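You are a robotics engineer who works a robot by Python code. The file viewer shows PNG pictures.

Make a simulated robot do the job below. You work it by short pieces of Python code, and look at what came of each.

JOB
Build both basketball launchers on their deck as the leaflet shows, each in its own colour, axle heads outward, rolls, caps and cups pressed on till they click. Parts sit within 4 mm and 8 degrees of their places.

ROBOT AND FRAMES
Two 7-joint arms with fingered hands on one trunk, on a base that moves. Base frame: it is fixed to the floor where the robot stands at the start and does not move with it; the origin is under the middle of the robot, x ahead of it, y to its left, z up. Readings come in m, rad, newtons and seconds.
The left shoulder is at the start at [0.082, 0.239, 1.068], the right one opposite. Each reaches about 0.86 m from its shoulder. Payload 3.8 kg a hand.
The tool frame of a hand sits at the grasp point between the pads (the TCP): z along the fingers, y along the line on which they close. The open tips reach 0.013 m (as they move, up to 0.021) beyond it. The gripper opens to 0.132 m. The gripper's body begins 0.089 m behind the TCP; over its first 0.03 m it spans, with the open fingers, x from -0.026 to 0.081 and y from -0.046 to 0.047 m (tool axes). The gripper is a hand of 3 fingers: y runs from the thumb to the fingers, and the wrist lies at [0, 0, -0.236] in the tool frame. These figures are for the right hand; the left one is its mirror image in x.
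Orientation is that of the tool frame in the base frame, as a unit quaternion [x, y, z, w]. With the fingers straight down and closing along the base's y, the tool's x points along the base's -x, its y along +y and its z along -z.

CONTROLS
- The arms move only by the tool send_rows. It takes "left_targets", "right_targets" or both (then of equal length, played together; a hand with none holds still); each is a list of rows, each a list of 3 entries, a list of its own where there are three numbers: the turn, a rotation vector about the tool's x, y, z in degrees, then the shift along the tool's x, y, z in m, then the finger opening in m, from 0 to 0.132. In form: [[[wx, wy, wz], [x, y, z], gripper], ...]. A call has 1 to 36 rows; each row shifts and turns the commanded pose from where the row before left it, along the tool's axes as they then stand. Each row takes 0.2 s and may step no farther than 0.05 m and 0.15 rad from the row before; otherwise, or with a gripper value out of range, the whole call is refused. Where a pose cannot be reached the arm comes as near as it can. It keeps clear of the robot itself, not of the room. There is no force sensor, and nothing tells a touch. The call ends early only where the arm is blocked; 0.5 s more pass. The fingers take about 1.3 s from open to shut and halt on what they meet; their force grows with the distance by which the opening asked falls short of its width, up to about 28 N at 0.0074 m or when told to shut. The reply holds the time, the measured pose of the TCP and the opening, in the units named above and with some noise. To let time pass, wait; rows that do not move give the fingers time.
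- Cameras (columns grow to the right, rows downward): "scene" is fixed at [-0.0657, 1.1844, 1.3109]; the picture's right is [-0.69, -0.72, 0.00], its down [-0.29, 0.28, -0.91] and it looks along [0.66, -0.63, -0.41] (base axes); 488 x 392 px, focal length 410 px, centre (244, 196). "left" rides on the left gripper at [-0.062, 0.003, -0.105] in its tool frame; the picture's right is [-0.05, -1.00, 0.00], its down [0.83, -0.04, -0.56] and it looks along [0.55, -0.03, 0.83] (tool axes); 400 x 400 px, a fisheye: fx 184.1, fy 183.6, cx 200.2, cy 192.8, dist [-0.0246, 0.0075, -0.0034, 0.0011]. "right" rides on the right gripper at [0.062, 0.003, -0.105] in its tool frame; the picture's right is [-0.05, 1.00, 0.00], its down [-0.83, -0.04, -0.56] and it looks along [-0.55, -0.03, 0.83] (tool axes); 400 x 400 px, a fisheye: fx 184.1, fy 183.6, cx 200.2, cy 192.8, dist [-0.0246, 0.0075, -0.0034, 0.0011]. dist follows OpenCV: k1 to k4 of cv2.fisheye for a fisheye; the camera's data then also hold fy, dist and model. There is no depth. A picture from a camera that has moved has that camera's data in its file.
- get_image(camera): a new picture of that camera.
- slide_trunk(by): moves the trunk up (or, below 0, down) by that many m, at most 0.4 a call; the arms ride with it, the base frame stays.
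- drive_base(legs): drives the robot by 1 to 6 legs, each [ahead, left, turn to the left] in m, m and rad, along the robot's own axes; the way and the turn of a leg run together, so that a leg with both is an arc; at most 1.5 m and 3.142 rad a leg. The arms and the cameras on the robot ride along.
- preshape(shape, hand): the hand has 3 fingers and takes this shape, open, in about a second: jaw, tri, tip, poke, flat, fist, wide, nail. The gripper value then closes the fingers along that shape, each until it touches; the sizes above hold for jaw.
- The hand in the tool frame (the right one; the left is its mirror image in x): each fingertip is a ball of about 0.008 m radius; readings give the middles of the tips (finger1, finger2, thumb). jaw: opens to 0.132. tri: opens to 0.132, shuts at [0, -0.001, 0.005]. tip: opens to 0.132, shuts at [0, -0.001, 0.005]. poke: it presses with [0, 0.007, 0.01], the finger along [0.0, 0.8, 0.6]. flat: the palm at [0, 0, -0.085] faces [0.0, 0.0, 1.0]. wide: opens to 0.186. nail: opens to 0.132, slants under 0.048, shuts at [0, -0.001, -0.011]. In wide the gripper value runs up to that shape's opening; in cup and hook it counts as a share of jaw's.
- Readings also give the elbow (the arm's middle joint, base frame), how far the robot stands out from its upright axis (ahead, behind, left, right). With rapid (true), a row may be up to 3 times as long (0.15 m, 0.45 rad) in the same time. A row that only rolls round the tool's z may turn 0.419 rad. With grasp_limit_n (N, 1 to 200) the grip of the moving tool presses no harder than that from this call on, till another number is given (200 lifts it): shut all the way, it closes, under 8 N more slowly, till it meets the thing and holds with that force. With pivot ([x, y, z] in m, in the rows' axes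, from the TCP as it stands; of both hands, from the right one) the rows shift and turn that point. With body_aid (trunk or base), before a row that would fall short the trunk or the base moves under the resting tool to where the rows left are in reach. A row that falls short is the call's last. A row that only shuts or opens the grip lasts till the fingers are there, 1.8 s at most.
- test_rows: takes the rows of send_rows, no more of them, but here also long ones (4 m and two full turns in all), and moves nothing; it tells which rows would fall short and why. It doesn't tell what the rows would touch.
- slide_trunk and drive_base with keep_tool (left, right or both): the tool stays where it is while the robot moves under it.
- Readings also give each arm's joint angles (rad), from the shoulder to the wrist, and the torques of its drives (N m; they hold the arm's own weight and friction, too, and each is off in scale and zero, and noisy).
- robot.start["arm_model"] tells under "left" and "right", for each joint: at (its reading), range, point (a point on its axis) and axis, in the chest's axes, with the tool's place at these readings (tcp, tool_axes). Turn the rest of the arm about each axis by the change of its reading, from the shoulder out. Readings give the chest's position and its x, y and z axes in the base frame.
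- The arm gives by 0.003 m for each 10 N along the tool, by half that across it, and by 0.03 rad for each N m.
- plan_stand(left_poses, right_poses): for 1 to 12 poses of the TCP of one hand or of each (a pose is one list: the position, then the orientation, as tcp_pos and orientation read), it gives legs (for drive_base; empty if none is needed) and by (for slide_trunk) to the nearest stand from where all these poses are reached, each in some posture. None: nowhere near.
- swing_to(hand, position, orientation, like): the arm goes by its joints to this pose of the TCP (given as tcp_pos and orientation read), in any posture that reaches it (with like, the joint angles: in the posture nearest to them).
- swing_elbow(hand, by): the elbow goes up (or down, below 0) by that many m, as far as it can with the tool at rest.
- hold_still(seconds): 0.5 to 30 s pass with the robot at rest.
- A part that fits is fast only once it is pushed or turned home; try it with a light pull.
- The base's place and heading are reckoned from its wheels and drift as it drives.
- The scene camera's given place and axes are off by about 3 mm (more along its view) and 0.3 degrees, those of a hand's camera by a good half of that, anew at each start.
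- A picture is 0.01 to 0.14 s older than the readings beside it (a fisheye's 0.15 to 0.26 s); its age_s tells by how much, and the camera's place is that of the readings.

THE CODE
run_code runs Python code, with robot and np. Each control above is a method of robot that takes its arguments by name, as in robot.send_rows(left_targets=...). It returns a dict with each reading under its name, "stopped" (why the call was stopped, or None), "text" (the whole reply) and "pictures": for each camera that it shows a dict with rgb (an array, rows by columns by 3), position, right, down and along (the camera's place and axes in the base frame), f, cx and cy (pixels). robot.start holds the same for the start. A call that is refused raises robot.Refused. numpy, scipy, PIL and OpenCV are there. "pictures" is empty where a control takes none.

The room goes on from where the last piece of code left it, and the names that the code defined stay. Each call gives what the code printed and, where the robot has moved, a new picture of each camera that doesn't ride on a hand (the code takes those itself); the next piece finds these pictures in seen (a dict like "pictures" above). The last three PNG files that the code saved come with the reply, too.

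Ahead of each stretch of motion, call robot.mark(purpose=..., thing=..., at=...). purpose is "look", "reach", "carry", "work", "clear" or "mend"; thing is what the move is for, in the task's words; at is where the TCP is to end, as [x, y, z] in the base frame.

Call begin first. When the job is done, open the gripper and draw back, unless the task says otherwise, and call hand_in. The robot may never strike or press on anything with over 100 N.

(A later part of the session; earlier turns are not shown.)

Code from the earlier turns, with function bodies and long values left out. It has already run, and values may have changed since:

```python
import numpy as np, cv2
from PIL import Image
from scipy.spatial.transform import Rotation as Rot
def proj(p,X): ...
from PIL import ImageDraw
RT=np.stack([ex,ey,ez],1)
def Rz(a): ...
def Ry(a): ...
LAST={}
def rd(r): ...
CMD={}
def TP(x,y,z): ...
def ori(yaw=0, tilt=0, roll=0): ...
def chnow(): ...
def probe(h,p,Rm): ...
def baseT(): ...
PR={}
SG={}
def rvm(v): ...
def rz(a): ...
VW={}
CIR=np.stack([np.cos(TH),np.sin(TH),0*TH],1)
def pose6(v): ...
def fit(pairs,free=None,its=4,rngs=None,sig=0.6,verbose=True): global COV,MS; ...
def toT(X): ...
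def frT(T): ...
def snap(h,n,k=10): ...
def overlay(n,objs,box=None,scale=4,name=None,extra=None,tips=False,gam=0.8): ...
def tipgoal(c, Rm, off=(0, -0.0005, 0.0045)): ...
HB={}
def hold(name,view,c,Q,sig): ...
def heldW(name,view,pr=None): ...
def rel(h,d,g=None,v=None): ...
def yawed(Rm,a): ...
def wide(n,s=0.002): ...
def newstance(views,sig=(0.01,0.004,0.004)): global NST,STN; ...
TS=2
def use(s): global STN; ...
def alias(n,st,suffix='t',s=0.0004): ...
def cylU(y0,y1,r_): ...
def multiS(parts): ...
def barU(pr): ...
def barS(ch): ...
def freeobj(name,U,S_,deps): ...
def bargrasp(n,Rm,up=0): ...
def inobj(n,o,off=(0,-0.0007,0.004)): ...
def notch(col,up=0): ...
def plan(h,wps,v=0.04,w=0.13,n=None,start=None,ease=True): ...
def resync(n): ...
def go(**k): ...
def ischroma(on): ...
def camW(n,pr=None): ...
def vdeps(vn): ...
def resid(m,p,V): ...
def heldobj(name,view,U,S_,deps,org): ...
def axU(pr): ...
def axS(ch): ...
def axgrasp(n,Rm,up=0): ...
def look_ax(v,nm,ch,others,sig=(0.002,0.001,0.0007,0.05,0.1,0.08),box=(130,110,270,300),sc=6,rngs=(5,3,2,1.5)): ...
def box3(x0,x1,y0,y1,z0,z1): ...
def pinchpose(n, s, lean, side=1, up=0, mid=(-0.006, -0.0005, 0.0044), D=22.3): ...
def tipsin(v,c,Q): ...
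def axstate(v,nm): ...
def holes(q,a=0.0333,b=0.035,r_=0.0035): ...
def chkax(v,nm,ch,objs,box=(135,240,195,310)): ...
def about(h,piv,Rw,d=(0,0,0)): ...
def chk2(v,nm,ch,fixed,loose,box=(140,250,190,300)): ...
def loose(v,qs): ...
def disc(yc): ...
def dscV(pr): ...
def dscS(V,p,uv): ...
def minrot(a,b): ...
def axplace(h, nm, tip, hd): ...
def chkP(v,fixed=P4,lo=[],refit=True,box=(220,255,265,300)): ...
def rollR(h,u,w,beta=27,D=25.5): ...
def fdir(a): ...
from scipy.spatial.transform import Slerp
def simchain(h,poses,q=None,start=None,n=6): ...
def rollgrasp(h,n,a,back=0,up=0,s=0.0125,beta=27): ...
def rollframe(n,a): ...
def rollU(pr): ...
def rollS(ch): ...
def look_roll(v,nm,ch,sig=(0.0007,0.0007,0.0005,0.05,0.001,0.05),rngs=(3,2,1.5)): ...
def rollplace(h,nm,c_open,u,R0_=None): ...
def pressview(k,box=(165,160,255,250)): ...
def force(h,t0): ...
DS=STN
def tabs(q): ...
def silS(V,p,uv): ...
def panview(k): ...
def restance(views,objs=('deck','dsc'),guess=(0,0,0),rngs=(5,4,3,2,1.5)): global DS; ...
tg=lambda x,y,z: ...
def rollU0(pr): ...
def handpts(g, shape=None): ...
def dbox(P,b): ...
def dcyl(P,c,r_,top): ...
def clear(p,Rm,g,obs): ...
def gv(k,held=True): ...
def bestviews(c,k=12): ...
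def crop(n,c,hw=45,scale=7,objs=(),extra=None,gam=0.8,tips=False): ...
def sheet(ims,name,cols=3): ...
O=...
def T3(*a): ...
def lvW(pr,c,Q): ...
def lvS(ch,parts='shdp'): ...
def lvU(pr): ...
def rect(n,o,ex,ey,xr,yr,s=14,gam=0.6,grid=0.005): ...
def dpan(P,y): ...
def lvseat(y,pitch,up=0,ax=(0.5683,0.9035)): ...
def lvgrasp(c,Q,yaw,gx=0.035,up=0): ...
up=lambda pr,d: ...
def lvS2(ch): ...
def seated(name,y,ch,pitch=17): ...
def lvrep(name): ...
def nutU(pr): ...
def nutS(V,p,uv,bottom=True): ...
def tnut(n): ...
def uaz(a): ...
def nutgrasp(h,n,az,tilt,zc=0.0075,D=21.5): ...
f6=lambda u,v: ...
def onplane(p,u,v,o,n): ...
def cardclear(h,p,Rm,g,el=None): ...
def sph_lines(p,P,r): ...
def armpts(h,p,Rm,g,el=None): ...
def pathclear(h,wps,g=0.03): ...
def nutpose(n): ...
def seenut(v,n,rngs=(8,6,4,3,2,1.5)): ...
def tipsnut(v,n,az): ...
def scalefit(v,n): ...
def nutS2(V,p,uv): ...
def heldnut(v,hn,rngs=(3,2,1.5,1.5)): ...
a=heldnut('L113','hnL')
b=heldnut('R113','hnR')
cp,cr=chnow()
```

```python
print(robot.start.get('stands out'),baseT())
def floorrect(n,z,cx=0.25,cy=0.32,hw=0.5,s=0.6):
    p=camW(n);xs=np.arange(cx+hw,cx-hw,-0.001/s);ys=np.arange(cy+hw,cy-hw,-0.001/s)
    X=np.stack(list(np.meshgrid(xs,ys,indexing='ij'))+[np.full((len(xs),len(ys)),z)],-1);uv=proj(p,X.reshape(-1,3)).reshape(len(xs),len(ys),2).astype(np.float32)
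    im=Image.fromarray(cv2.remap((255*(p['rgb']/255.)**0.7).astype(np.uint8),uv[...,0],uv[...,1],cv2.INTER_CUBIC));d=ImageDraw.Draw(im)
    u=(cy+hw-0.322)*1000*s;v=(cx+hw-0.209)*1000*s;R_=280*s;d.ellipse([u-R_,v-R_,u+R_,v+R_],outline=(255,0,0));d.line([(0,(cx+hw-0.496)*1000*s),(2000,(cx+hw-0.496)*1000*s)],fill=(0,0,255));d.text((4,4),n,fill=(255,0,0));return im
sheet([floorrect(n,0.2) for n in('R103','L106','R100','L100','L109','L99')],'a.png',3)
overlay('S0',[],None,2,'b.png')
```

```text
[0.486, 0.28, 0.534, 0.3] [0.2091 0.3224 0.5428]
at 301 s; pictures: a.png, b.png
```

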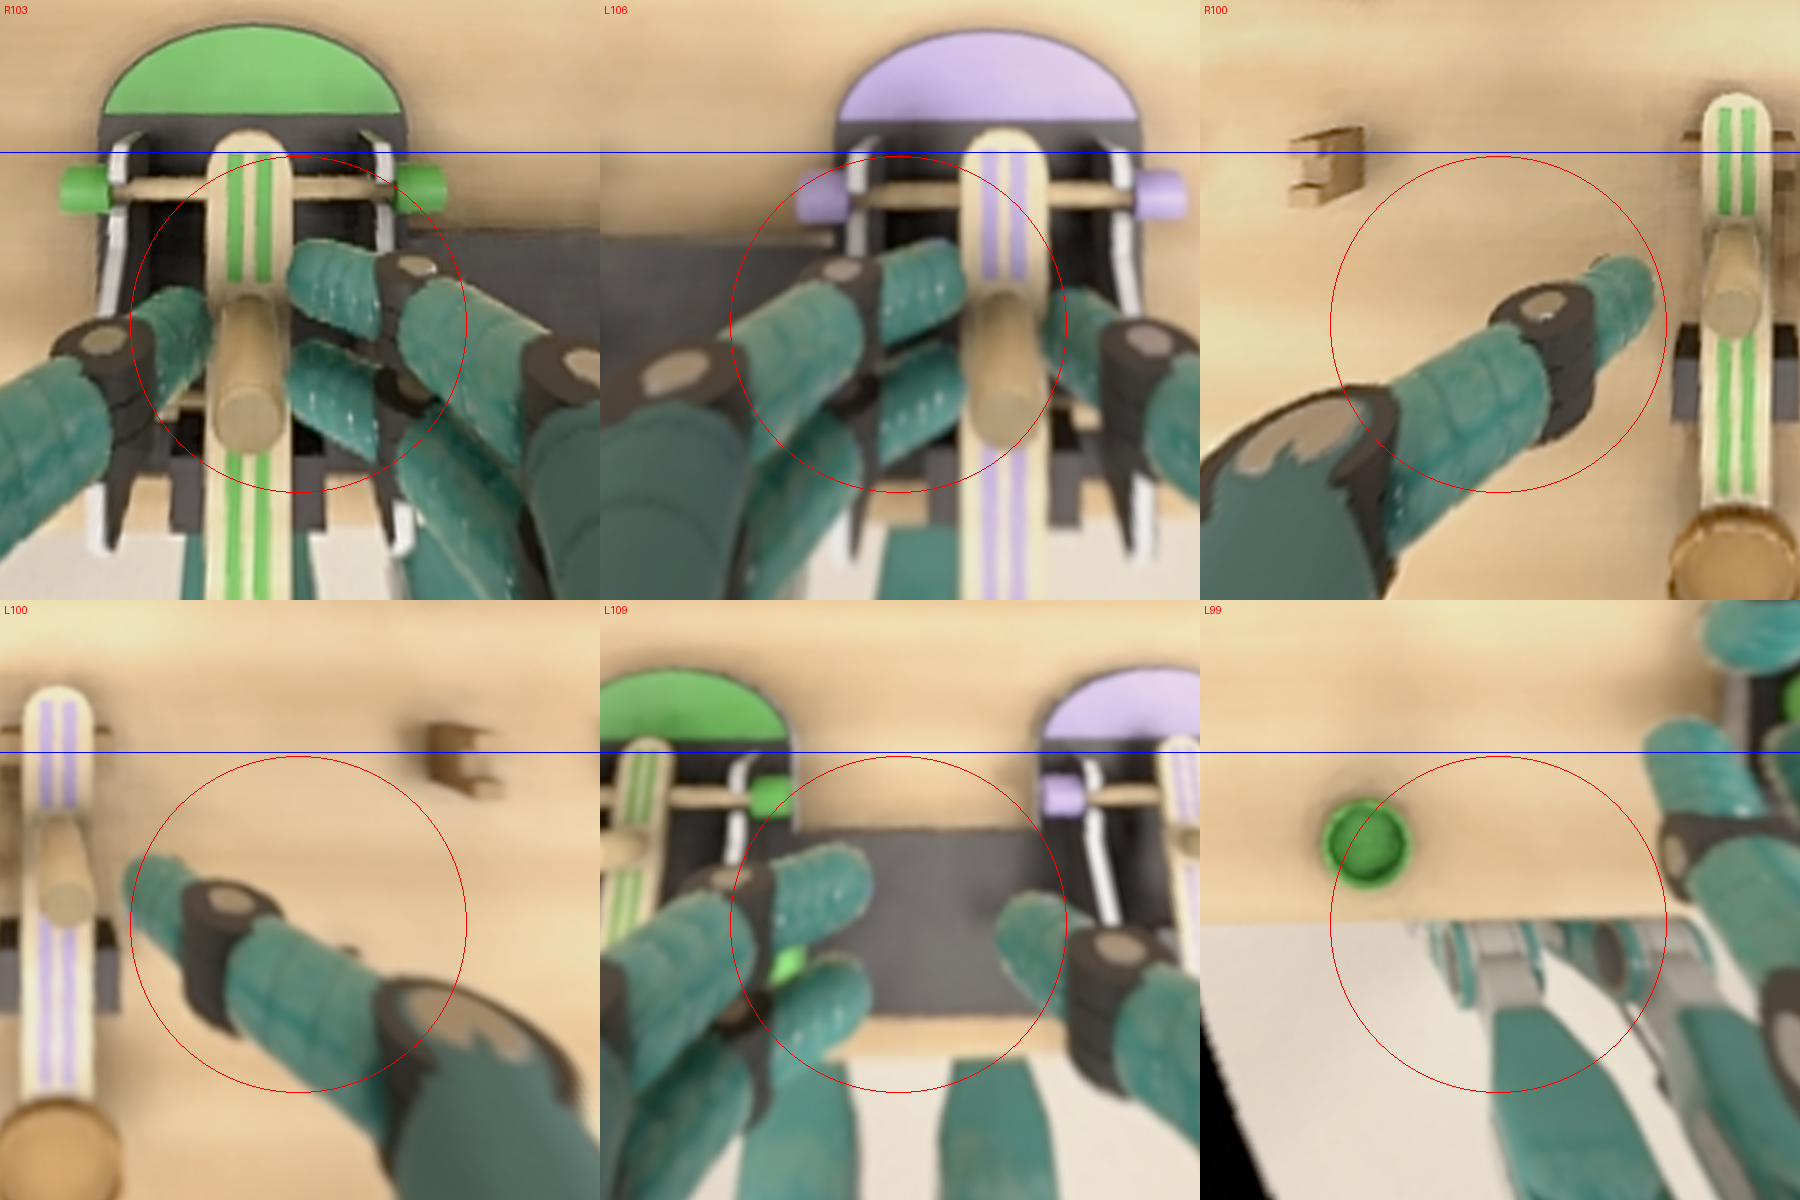

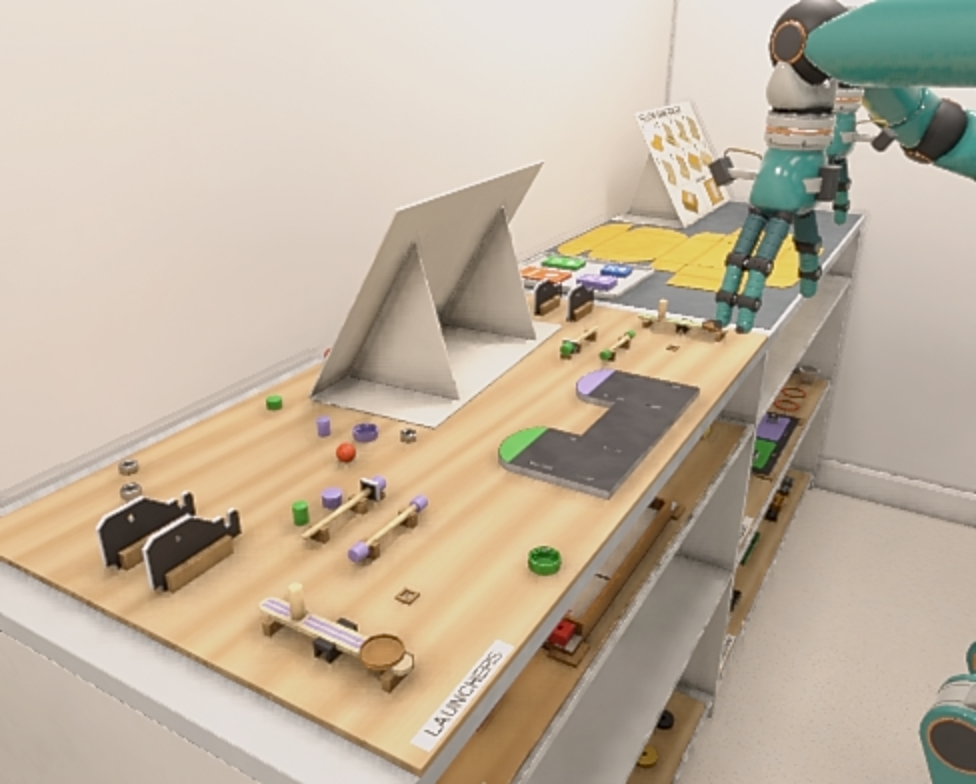

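```python
ims=[]
cand=[]
for n in VW:
    if VW[n]['cam']=='scene' or n[-1] in 'td': continue
    p=camW(n);st=VW[n]['st'];c=np.array([0.25,0.32,0.3]);d=c-p['position'];a=np.degrees(np.arccos(d@p['along']/np.linalg.norm(d)))
    if p['position'][0]<0.56 and a<55: cand.append((n,round(a),np.round(p['position'],2).tolist(),st))
print(cand)
sheet([overlay(n,[],None,1,gam=0.7) for n in ['L0','R0','L1','R1']+[c[0] for c in cand if c[0] not in('L0','R0','L1','R1')][::max(1,len(cand)//8)][:8]],'a.png',4)
```

```text
[('L0', 20, [0.47, 0.32, 1.17], 0), ('R0', 52, [0.38, -0.04, 1.17], 0), ('R47', 32, [0.54, 0.6, 1.02], 4), ('R48', 33, [0.54, 0.6, 1.02], 4), ('R49', 33, [0.54, 0.59, 1.02], 4), ('R50', 34, [0.54, 0.53, 1.02], 4), ('R51', 34, [0.54, 0.52, 1.02], 4), ('R52', 34, [0.54, 0.51, 1.02], 4), ('R53', 34, [0.54, 0.5, 1.02], 4), ('R54', 30, [0.54, 0.54, 1.02], 5), ('R55', 30, [0.54, 0.52, 1.02], 5), ('L60', 32, [0.54, -0.02, 1.03], 5), ('L61', 32, [0.54, -0.01, 1.02], 5), ('L62', 32, [0.54, -0.0, 1.02], 5), ('L63', 32, [0.54, 0.01, 1.02], 5), ('L64', 33, [0.54, 0.06, 1.02], 5), ('L65', 33, [0.54, 0.06, 1.02], 5), ('L66', 33, [0.54, 0.07, 1.02], 5), ('L67', 33, [0.54, 0.08, 1.02], 5), ('L68', 33, [0.54, 0.07, 1.03], 5), ('L88', 27, [0.53, 0.68, 1.06], 8)]
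at 301 s; pictures: a.png
```

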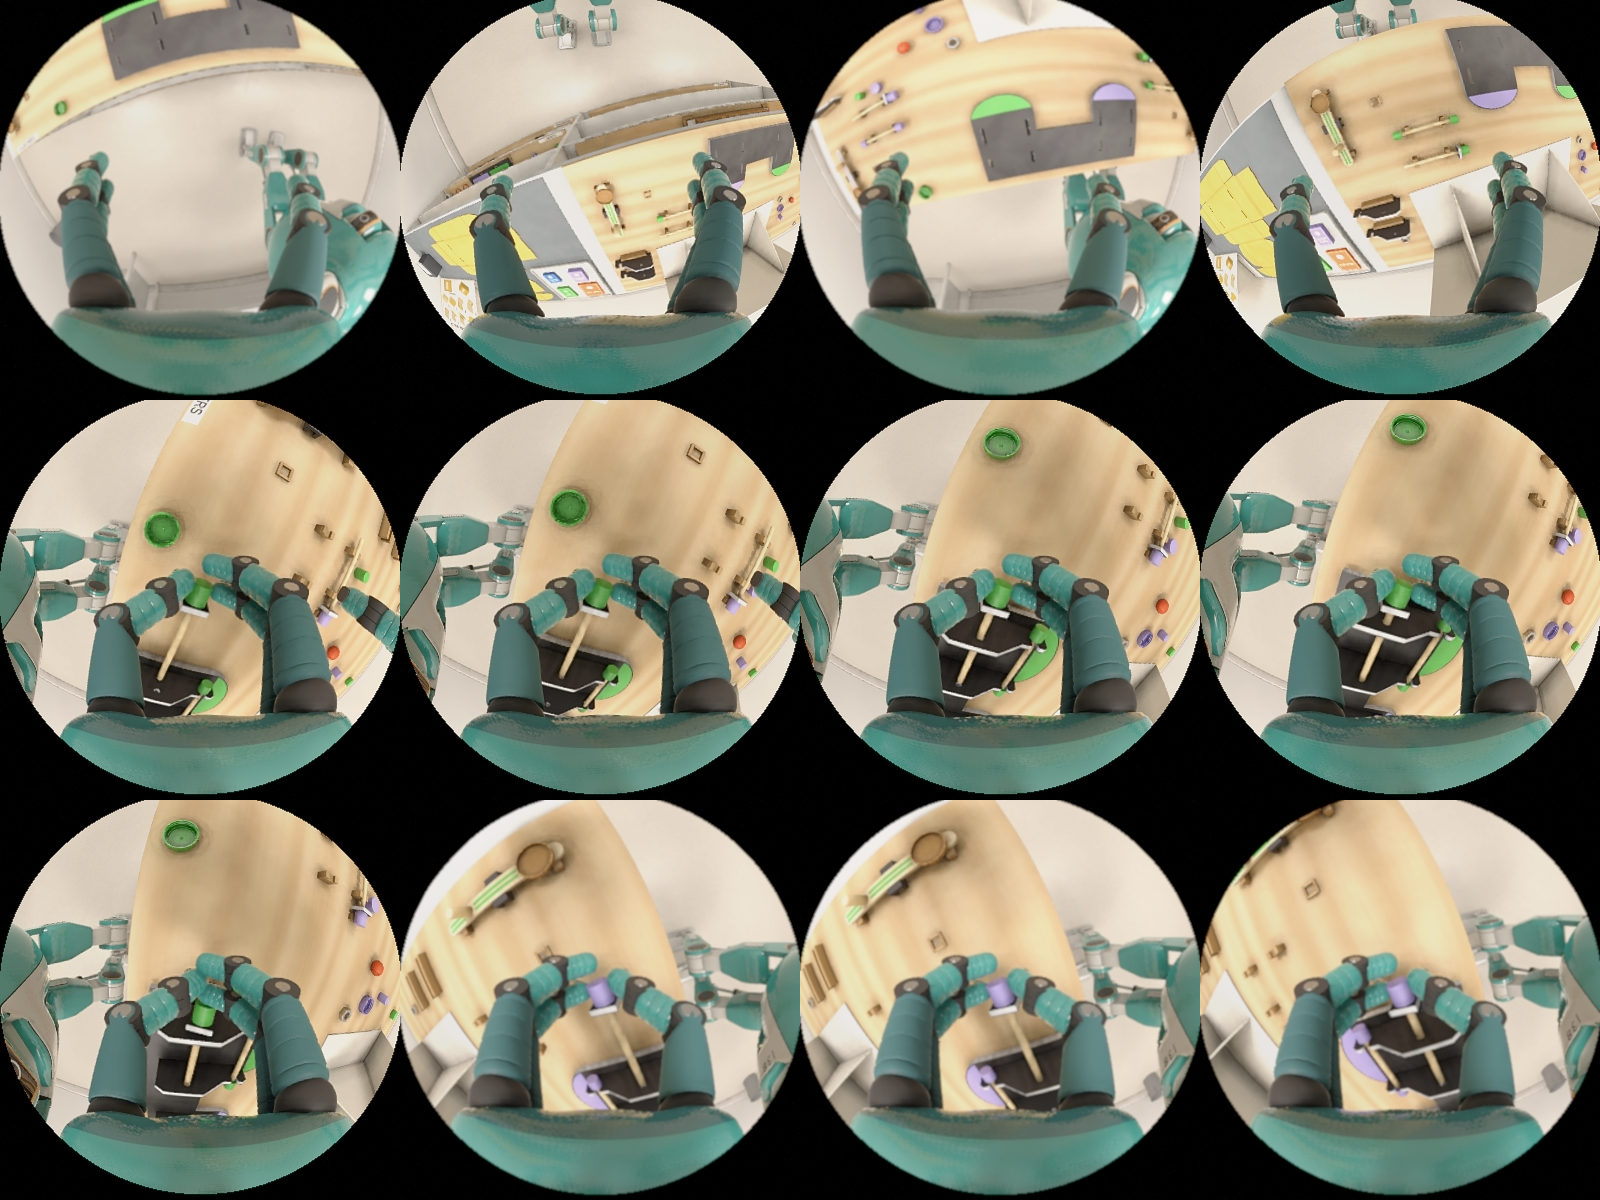

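```python
def toB0(X): 
    s=PR['st0'];return (np.asarray(X)-[s[1],s[2],0])@rz(s[0]).T
print(PR['st0'])
def frB0(X):
    s=PR['st0'];return np.asarray(X)@rz(s[0])+[s[1],s[2],0]
ex=[]
for z in(0.0,0.45):
    for r_ in(0.15,0.2,0.25): ex.append(frB0(CIR[list(range(20))+[0]]*r_+[0,0,z]))
sheet([overlay('L0',[],(220,100,380,260),5,gam=0.8),overlay('R0',[],(100,0,260,160),5,gam=0.8)],'a.png',2)
overlay('S0',[],(428,292,488,392),8,'b.png')
sheet([overlay('R52',[],(0,60,160,220),5,gam=0.8),overlay('L62',[],(240,80,400,240),5,gam=0.8)],'c.png',2)
```

```text
[ 0.2731 -0.0008 -0.0099]
at 301 s; pictures: a.png, b.png, c.png
```

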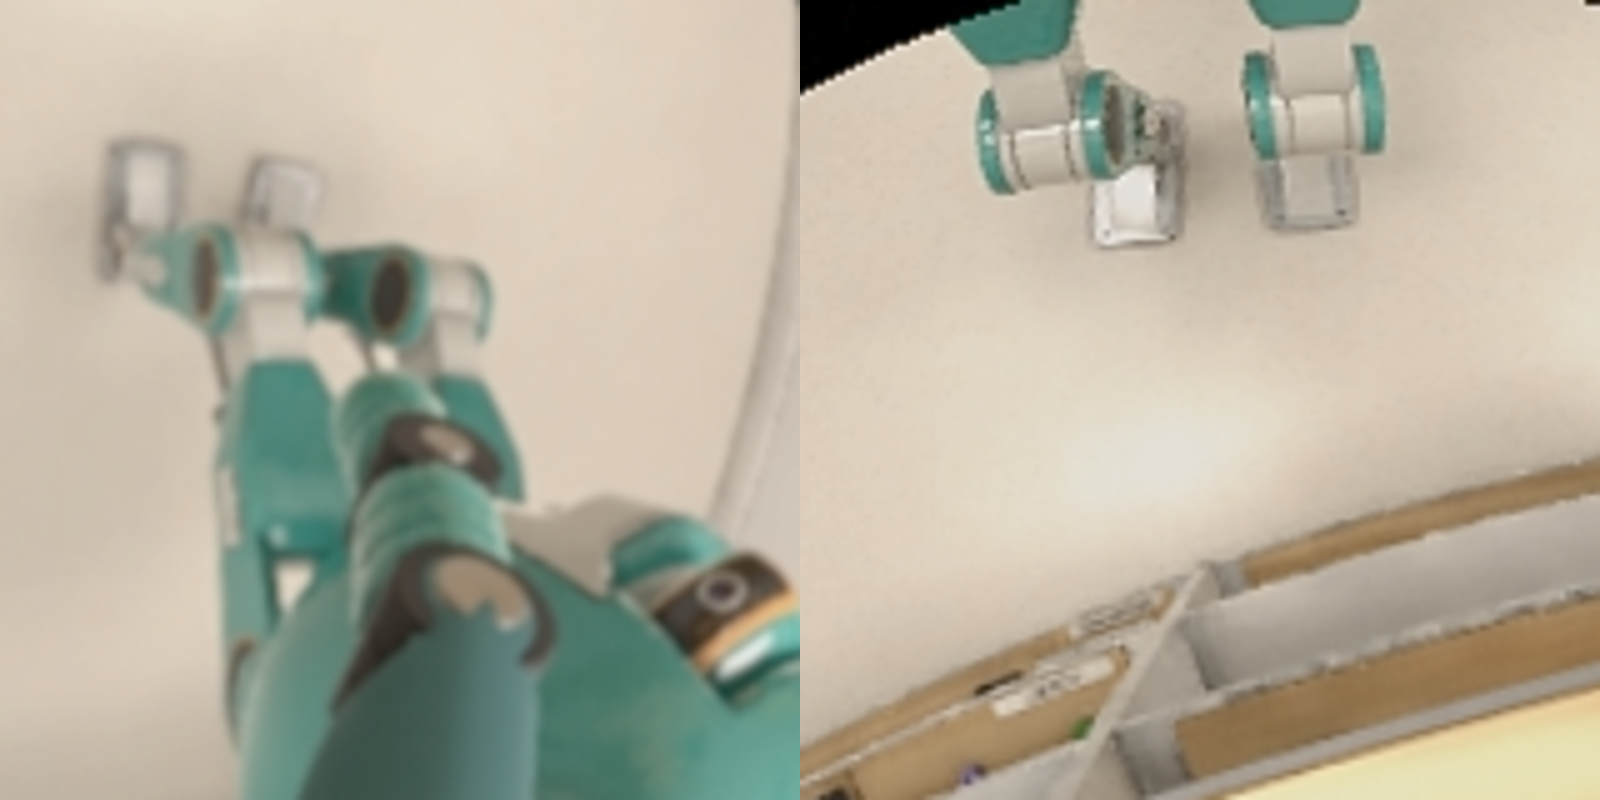

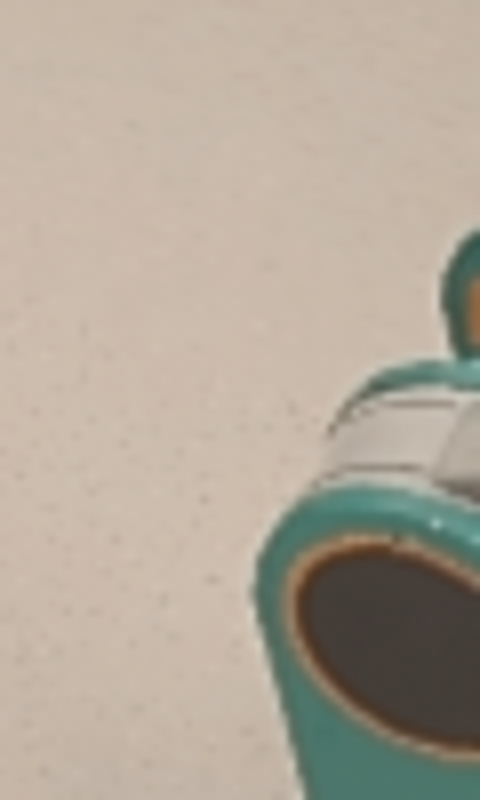

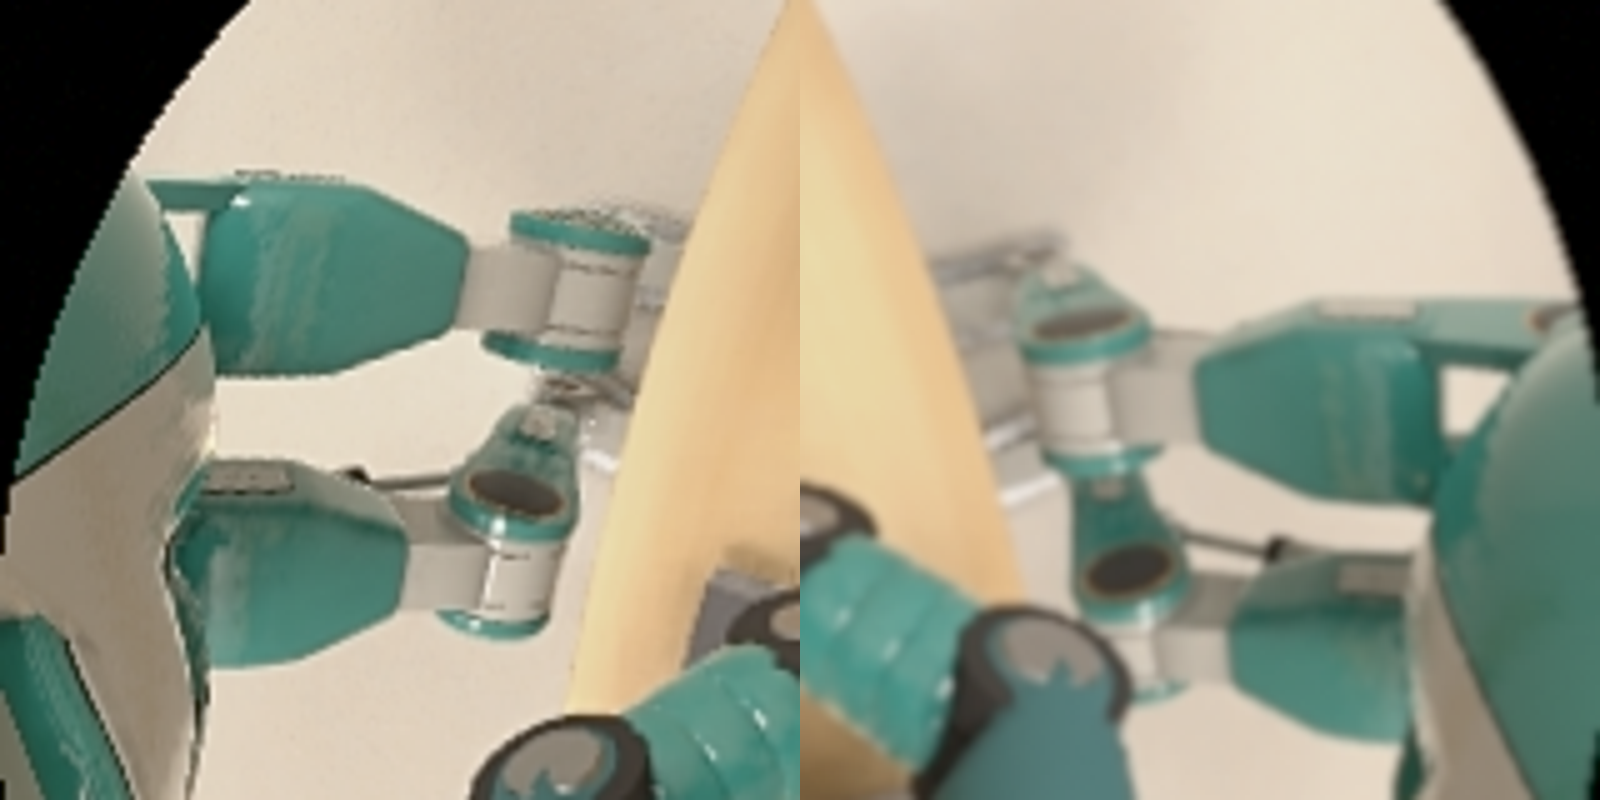

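```python
O.update({'L0':(220,100,5),'R0':(100,0,5),'R52':(0,60,5),'L62':(240,80,5),'S0':(428,292,8)})
for nm,a in dict(kneeL=(('L0',272,275),('R0',515,122)),kneeR=(('L0',452,297),('R0',242,155)),toeL=(('L0',148,140),('R0',512,230)),toeR=(('L0',290,160),('R0',338,245)),disc=(('L0',205,278),('S0',420,645))).items():
    x,r_=T3(*a);print(nm,np.round(toB0(x),3),np.round(r_,1).tolist())
def chest_at(st,z=1.073,fx=0.044,pitch=27):
    x,y,th=st;Rw=Rz(th);return frT(np.array([x,y,z])+Rw@[fx,0,0]),RT@Rw@Ry(pitch)
print(chest_at((0.209,0.3224,-0.62)),chnow())
```

```text
kneeL [0.111 0.099 0.449] [[0.1, -1.1], [-0.1, -1.1]]
kneeR [ 0.111 -0.105  0.445] [[0.1, -0.8], [-0.1, -0.9]]
toeL [ 0.114  0.103 -0.   ] [[-0.0, 0.5], [0.1, 0.5]]
toeR [ 0.115 -0.104  0.005] [[-0.0, 0.6], [0.1, 0.6]]
disc [0.082 0.148 0.417] [[0.2, 0.4], [-0.8, 0.1]]
(array([0.1514, 0.389 , 1.073 ]), array([[ 0.8563, -0.2765,  0.4363],
       [ 0.2463,  0.961 ,  0.1255],
       [-0.454 ,  0.    ,  0.891 ]])) (array([0.1518, 0.3886, 1.0731]), array([[ 0.8568, -0.2754,  0.4359],
       [ 0.2455,  0.9613,  0.1249],
       [-0.4534,  0.    ,  0.8913]]))
at 301 s; pictures: none, as the robot has not moved
```

```python
use(TS)
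R1_=ori(4.5,5)
robot.mark(purpose='mend',thing='nut',at=frT(np.array([0.7805,0.4409,0.868])).tolist())
k=dict(left=[(frT(np.array([0.93,0.63,0.94])),Slerp([0,1],Rot.from_matrix([CMD['left'][1],R1_]))(0.3).as_matrix(),0.03),(frT(np.array([0.775,0.52,0.935])),R1_,0.06)])
pathclear('left',k['left'],0.13)
if go(test=True,**k):
    go(rest=0,quiet=True,**k)
    r=rd(robot.preshape(shape='nail',hand='left'));print(r['stopped'],LAST['left_fingertips'],LAST['left_grip_width']);CMD['left'][2]=0.132
    k=dict(left=[(frT(np.array([0.7805,0.455,0.905])),R1_,0.029,0.015)]);pathclear('left',k['left'],0.06)
```

```text
left card clearance/part/elbow z [(132.9, 41, 1.096), (83.6, 57, 1.119)]
11 rows: ['every row is in reach']
None [[-0.0121, 0.073, 0.0062], [0.0114, 0.0732, 0.0065], [-0.0005, -0.0745, 0.0051]] 0.132
left card clearance/part/elbow z [(26.2, 61, 1.108)]
at 304 s; pictures: scene
```

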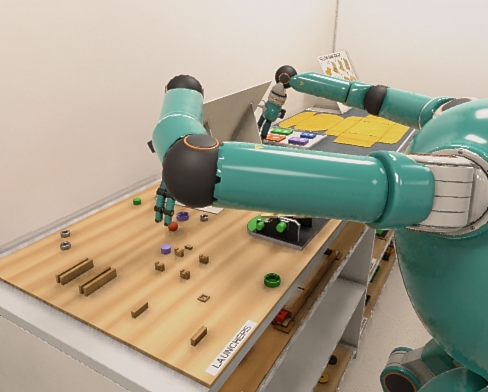

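```python
R1_=ori(4.5,3)
k=dict(left=[(frT(np.array([0.7805,0.46,0.918])),R1_,0.045,0.012),(frT(np.array([0.7805,0.4409,0.893])),R1_,0.029,0.01)]);pathclear('left',k['left'],0.06)
go(rest=3,**k);snap('left','L114');snap('scene','S114')
seenut('L114','nut1')
crop('L114',nutpose('nut1')[0],80,8,['nut1'],tips=True,gam=0.7).save('a.png')
```

```text
left card clearance/part/elbow z [(25.8, 58, 1.114), (8.9, 61, 1.102)]
left t 307.1 at [781.4 440.1 892.2] err [ 0.9 -0.8 -0.8] rot [-0.22 -0.2  -0.2 ] grip 0.0303 
    q [1.916, 0.944, -1.199, 1.555, -1.56, 1.621, -0.442] tq [17.8, 4.41, 6.57, -0.31, 0.01, -0.08, 0.03] 
    tips [[-11.8, 22.2, -10.6], [12.3, 21.7, -11.4], [0.0, -24.6, -12.0]]
L114 nut1:51/0.38 | dv [0. 0. 0. 0. 0. 0.]
nut1 [0.781  0.4398] 35.0
at 307 s; pictures: scene, a.png
```

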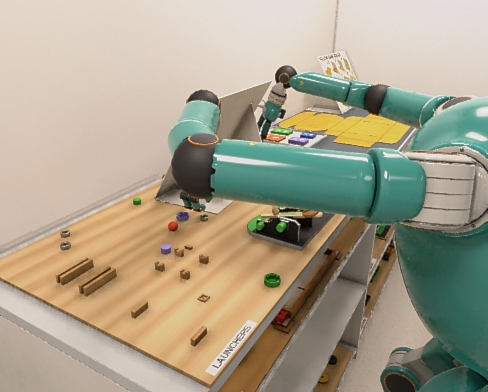

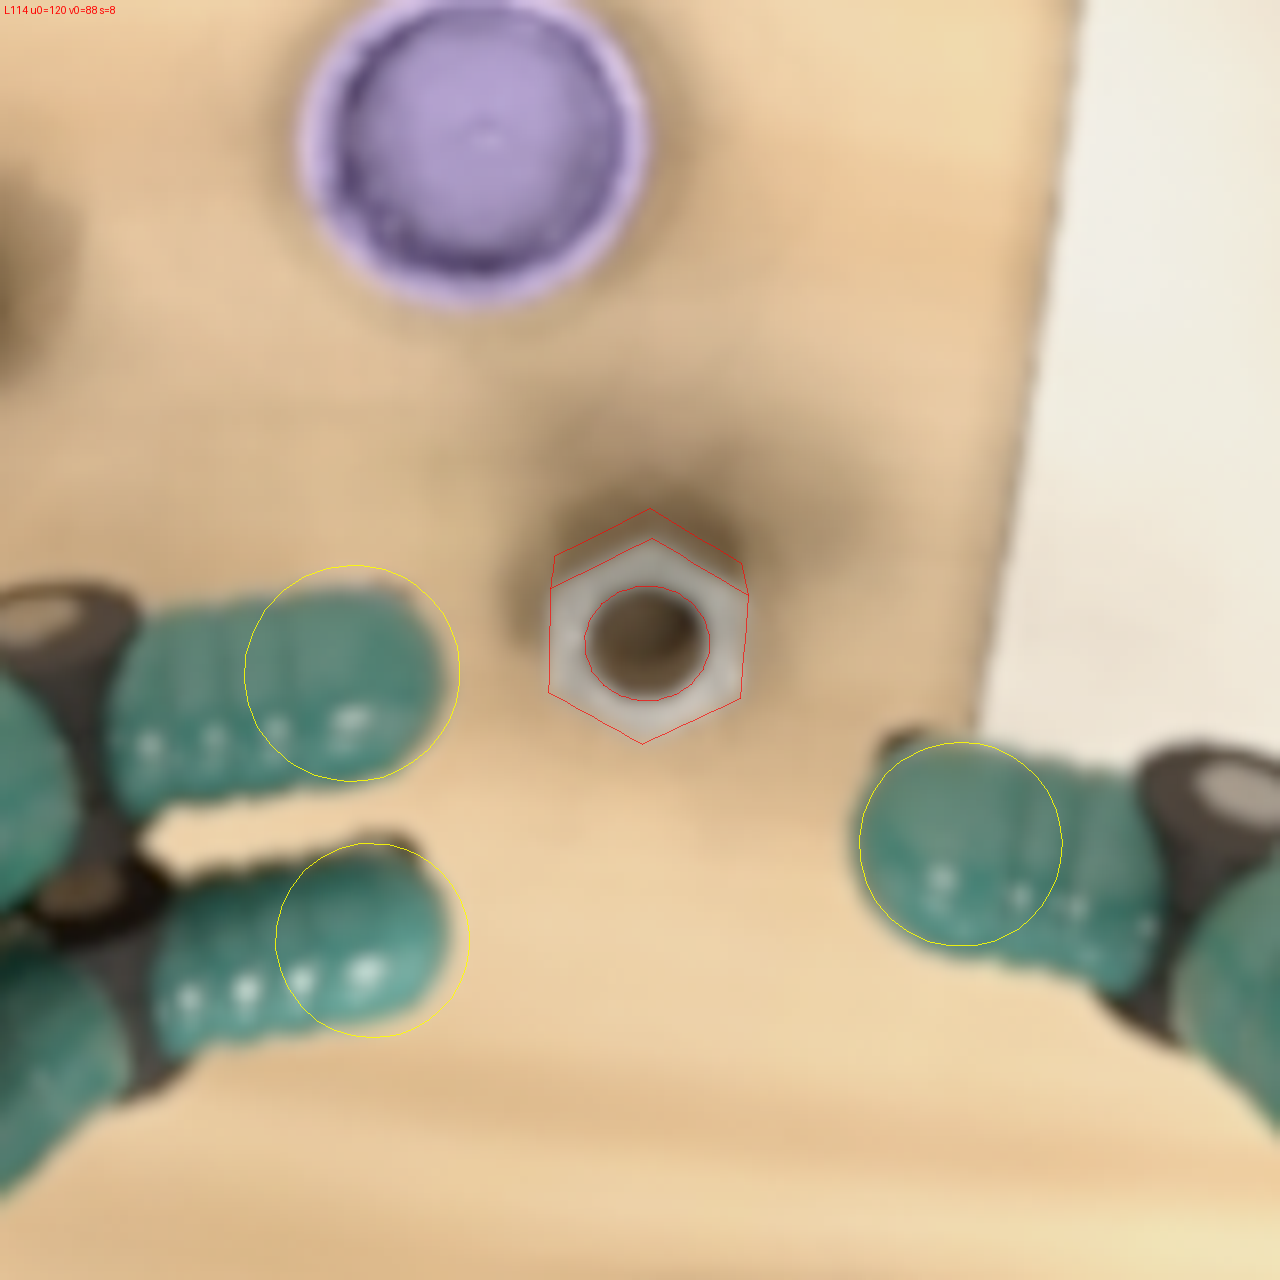

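```python
resync('L114')
NN=np.array([0,0.002,-0.0113])
def nailgrasp(h,n,az,tilt=0,zc=0.007,roll=0):
    a=np.degrees(PR[n][2])-90;a=a+60*np.round((az-a)/60)
    Rm=RT@Rz(a)@RT.T@ori(0 if h=='left' else 180,tilt,roll);return tipgoal(np.r_[PR[n][:2],PR['zt'][0]+zc],Rm,NN),Rm
g1=nailgrasp('left','nut1',5,2.5)
tq0={'left':np.array(LAST['left_joint torques'])}
print(cardclear('left',*g1,0.03))
go(left=[(g1[0]+[0,0,0.008],g1[1],None,0.012),(g1[0],g1[1],None,0.004)]);snap('left','L115');force('left',tq0['left'])
seenut('L115','nut1',(3,2,1.5));print(tipsnut('L115','nut1',5))
crop('L115',nutpose('nut1')[0],60,8,['nut1'],tips=True,gam=0.7).save('a.png')
```

```text
resync left [781.4 440.3 893.3] d [ 0.9 -0.6  0.3] [-0.18 -0.14 -0.13]
(np.float64(11.7), 61, 62)
left t 309.1 at [781.3 438.7 855.5] err [-0.3  0.9  0.1] rot [-0.23  0.07 -0.11] grip 0.03 
    q [1.862, 0.916, -1.223, 1.546, -1.6, 1.573, -0.433] tq [16.05, 3.5, 5.89, -0.41, 0.09, -0.12, 0.0] 
    tips [[-11.8, 22.2, -10.6], [12.3, 21.7, -11.4], [0.0, -24.6, -12.0]]
left F [-0.  -0.5 -3.2] Jy [-0.17  0.49 -0.2  -0.18 -0.12  0.21  0.  ] res [-0.26 -0.29  0.28 -0.2  -0.01  0.04 -0.03]
L115 nut1:58/0.37 | dv [0. 0. 0. 0. 0. 0.]
nut1 [0.7798 0.441 ] 37.1
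[[12.8, 19.7, 7.4], [-11.3, 20.1, 7.2], [-0.8, -26.6, 8.6]]
at 309 s; pictures: scene, a.png
```

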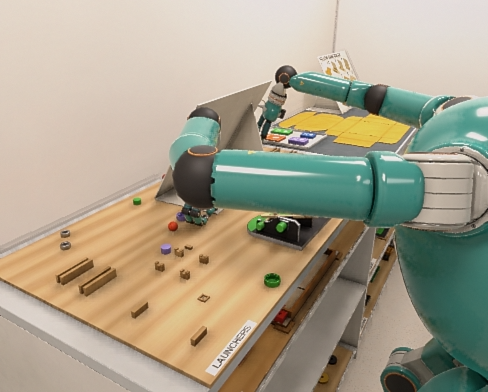

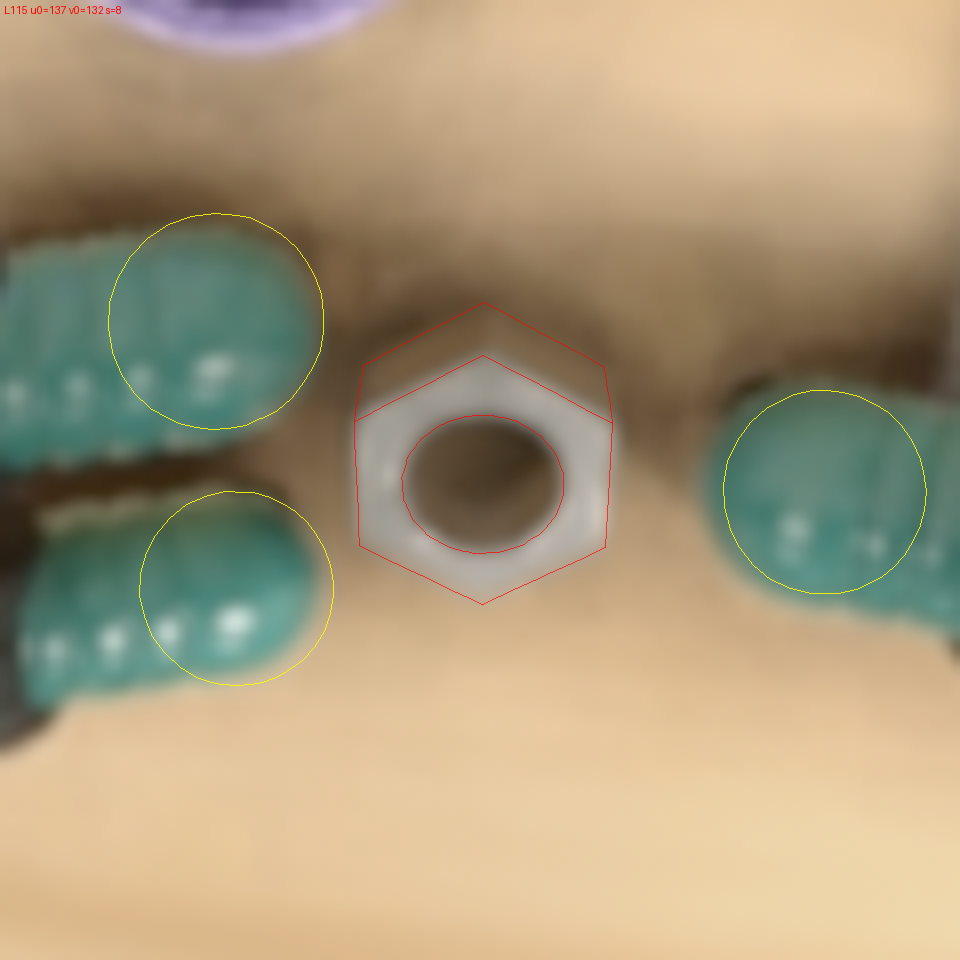

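```python
go(grip={'left':0.0},grasp_limit_n=5,rest=1);snap('left','L116',3)
hold('hnL','L116',*nutpose('nut1'),[0.002]*3+[0.1]*3)
robot.mark(purpose='carry',thing='nut',at=(CMD['left'][0]+[0,0,0.03]).tolist())
go(left=[rel('left',[-0.001,0,0.024],v=0.008)]);snap('left','L117')
a=heldnut('L117','hnL')
sheet([crop('L116',nutpose('nut1')[0],45,8,['nut1'],tips=True,gam=0.7),crop('L117',heldW('hnL','L117')[0],45,8,[a],gam=0.7)],'a.png',2)
```

```text
left t 310.4 at [781.  439.2 855.1] err [-0.6  1.4 -0.3] rot [-0.23  0.07 -0.11] grip 0.0127 
    q [1.861, 0.918, -1.223, 1.548, -1.6, 1.571, -0.433] tq [16.73, 3.48, 5.7, -0.12, -0.01, -0.15, 0.0] 
    tips [[-11.7, 11.7, -10.7], [11.6, 13.6, -10.9], [0.4, -16.4, -12.3]]
left t 312.0 at [781.2 438.3 879.5] err [0.6 0.5 0.1] rot [-0.23  0.07 -0.11] grip 0.012 
    q [1.895, 0.927, -1.204, 1.55, -1.573, 1.609, -0.429] tq [17.67, 4.45, 6.39, -0.28, 0.01, -0.07, -0.03] 
    tips [[-11.7, 11.7, -10.7], [12.2, 13.0, -11.5], [0.1, -16.0, -11.7]]
L117 hnL@L117:38/0.17 | dv [0. 0. 0. 0. 0. 0.]
hnL [  0.2   0.6 -13.6] [-1.7  0.9 -0.6] [ 0.7  0.1  1.1 45.2 42.  36.7] [[16.1, 3.2, -2.1], [-3.6, 16.8, -2.2], [-8.5, -14.2, -2.4]]
at 312 s; pictures: scene, a.png
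```

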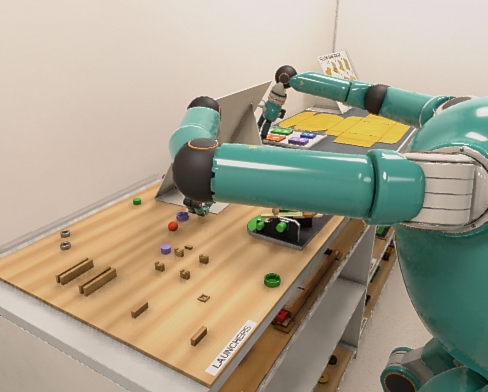

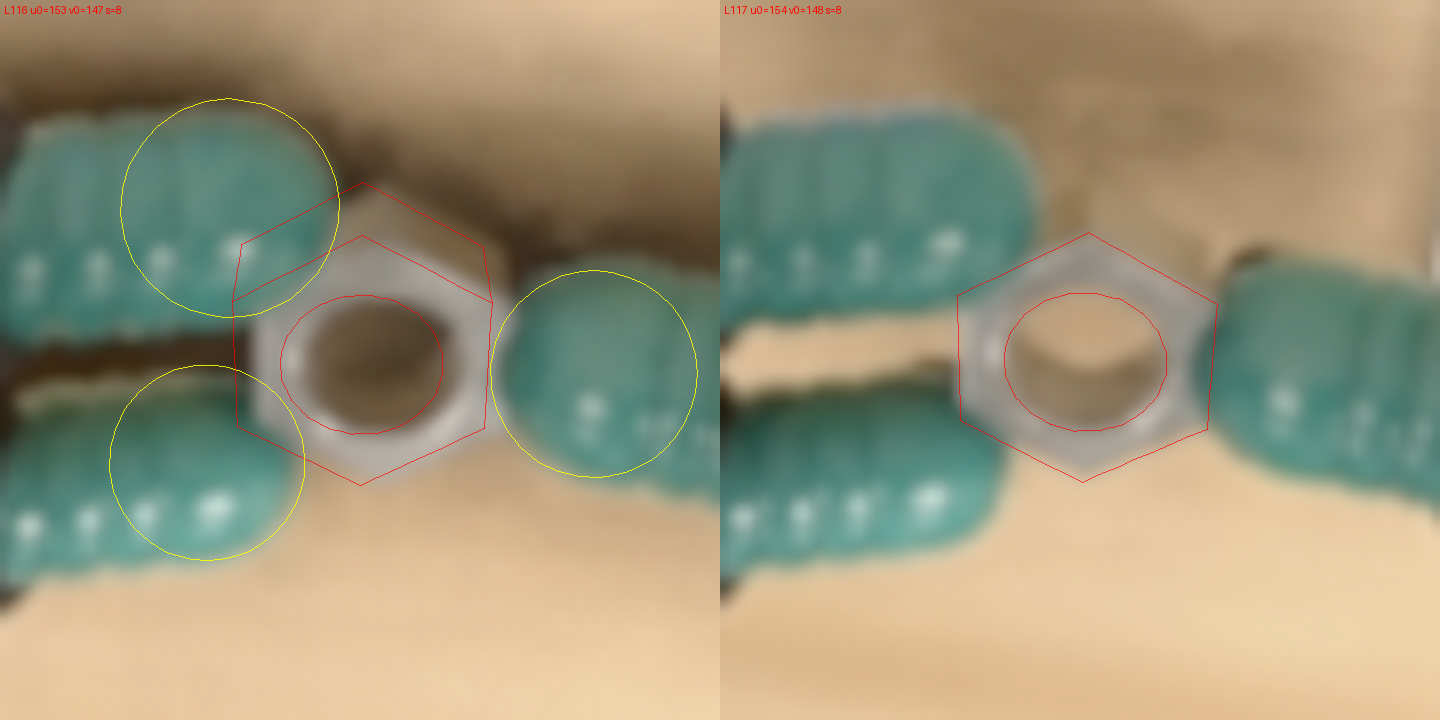

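```python
def pegtop(lv):
    c,Q=pose6(PR[lv]);return c+Q@[PR['lvd'][4],0,PR['lvd'][6]],Q
def onpeg(hn,lv,gap,Rnom,h=None,ax=None):
    # tool pose that puts held thing (origin at top, z up) on the peg's axis, its underside gap over the peg's top
    t,Q=pegtop(lv);h=PR['nd'][1] if h is None else h;Qh=HB[hn]@rvm(PR[hn][3:]);Rn=RT.T@Rnom
    Rm=minrot(Rn@(Qh[:,2] if ax is None else ax),Q[:,2])@Rn
    return frT(t+Q[:,2]*(gap+h)-Rm@PR[hn][:3]),RT@Rm
use(DS)
PR['slG'][2]-=0.0003;PR['slP'][2]+=0.0005
h1=onpeg('hnL','slG',0.007,ori(0,-13));h0=onpeg('hnL','slG',0.025,ori(0,-13))
robot.mark(purpose='carry',thing='nut',at=h1[0].tolist())
k=dict(left=[(CMD['left'][0]+RT@[-0.045,0.008,0.045],Slerp([0,1],Rot.from_matrix([CMD['left'][1],h1[1]]))(0.1).as_matrix(),None,0.025),(h0[0],h0[1],None,0.03),(h1[0],h1[1],None,0.012)])
use(TS);pathclear('left',k['left']);use(DS)
if go(test=True,**k):
    go(**k);snap('left','L118')
    SG['v_L118'][1][:]=[0.0015]*3+[0.004]*3
    fit([('L118',x) for x in ['deck','dsc','qGo','qGi']],free=lambda n:n=='v_L118',its=5,rngs=[4,3,2,1.5,1.5])
    a=heldnut('L118','hnL')
    overlay('L118',[a,'slG','deck','dsc','qGo','qGi'],(110,90,290,270),7,'a.png',gam=0.7)
```

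```text
left card clearance/part/elbow z [(8.8, 61, 1.1), (48.9, 58, 1.121), (92.6, 61, 1.118)]
12 rows: ['every row is in reach']
left t 314.5 at [617.  396.6 932.8] err [-0.2  0.5  1.4] rot [-0.3   0.29  0.  ] grip 0.0119 
    q [1.958, 0.941, -1.127, 1.88, -1.196, 1.765, -0.155] tq [15.72, 3.66, 6.09, -0.94, 0.26, 0.0, 0.0] 
    tips [[-11.7, 11.7, -10.7], [12.2, 13.0, -11.5], [0.1, -16.0, -11.7]]
L118 deck:99/0.18 dsc:66/0.45 qGo:27/0.24 qGi:42/0.19 | dv [-0.2  0.7 -0.2 -0.7 -0.3 -0.8]
L118 hnL@L118:38/0.11 | dv [-0.2  0.7 -0.2 -0.7 -0.3 -0.8]
hnL [  0.4   0.6 -13.4] [-1.8 -0.6 -0.8] [ 0.7  0.1  1.1 44.  37.5 35.8] [[16.1, 3.2, -2.3], [-3.6, 16.8, -1.9], [-8.4, -14.3, -1.9]]
at 315 s; pictures: scene, a.png
```

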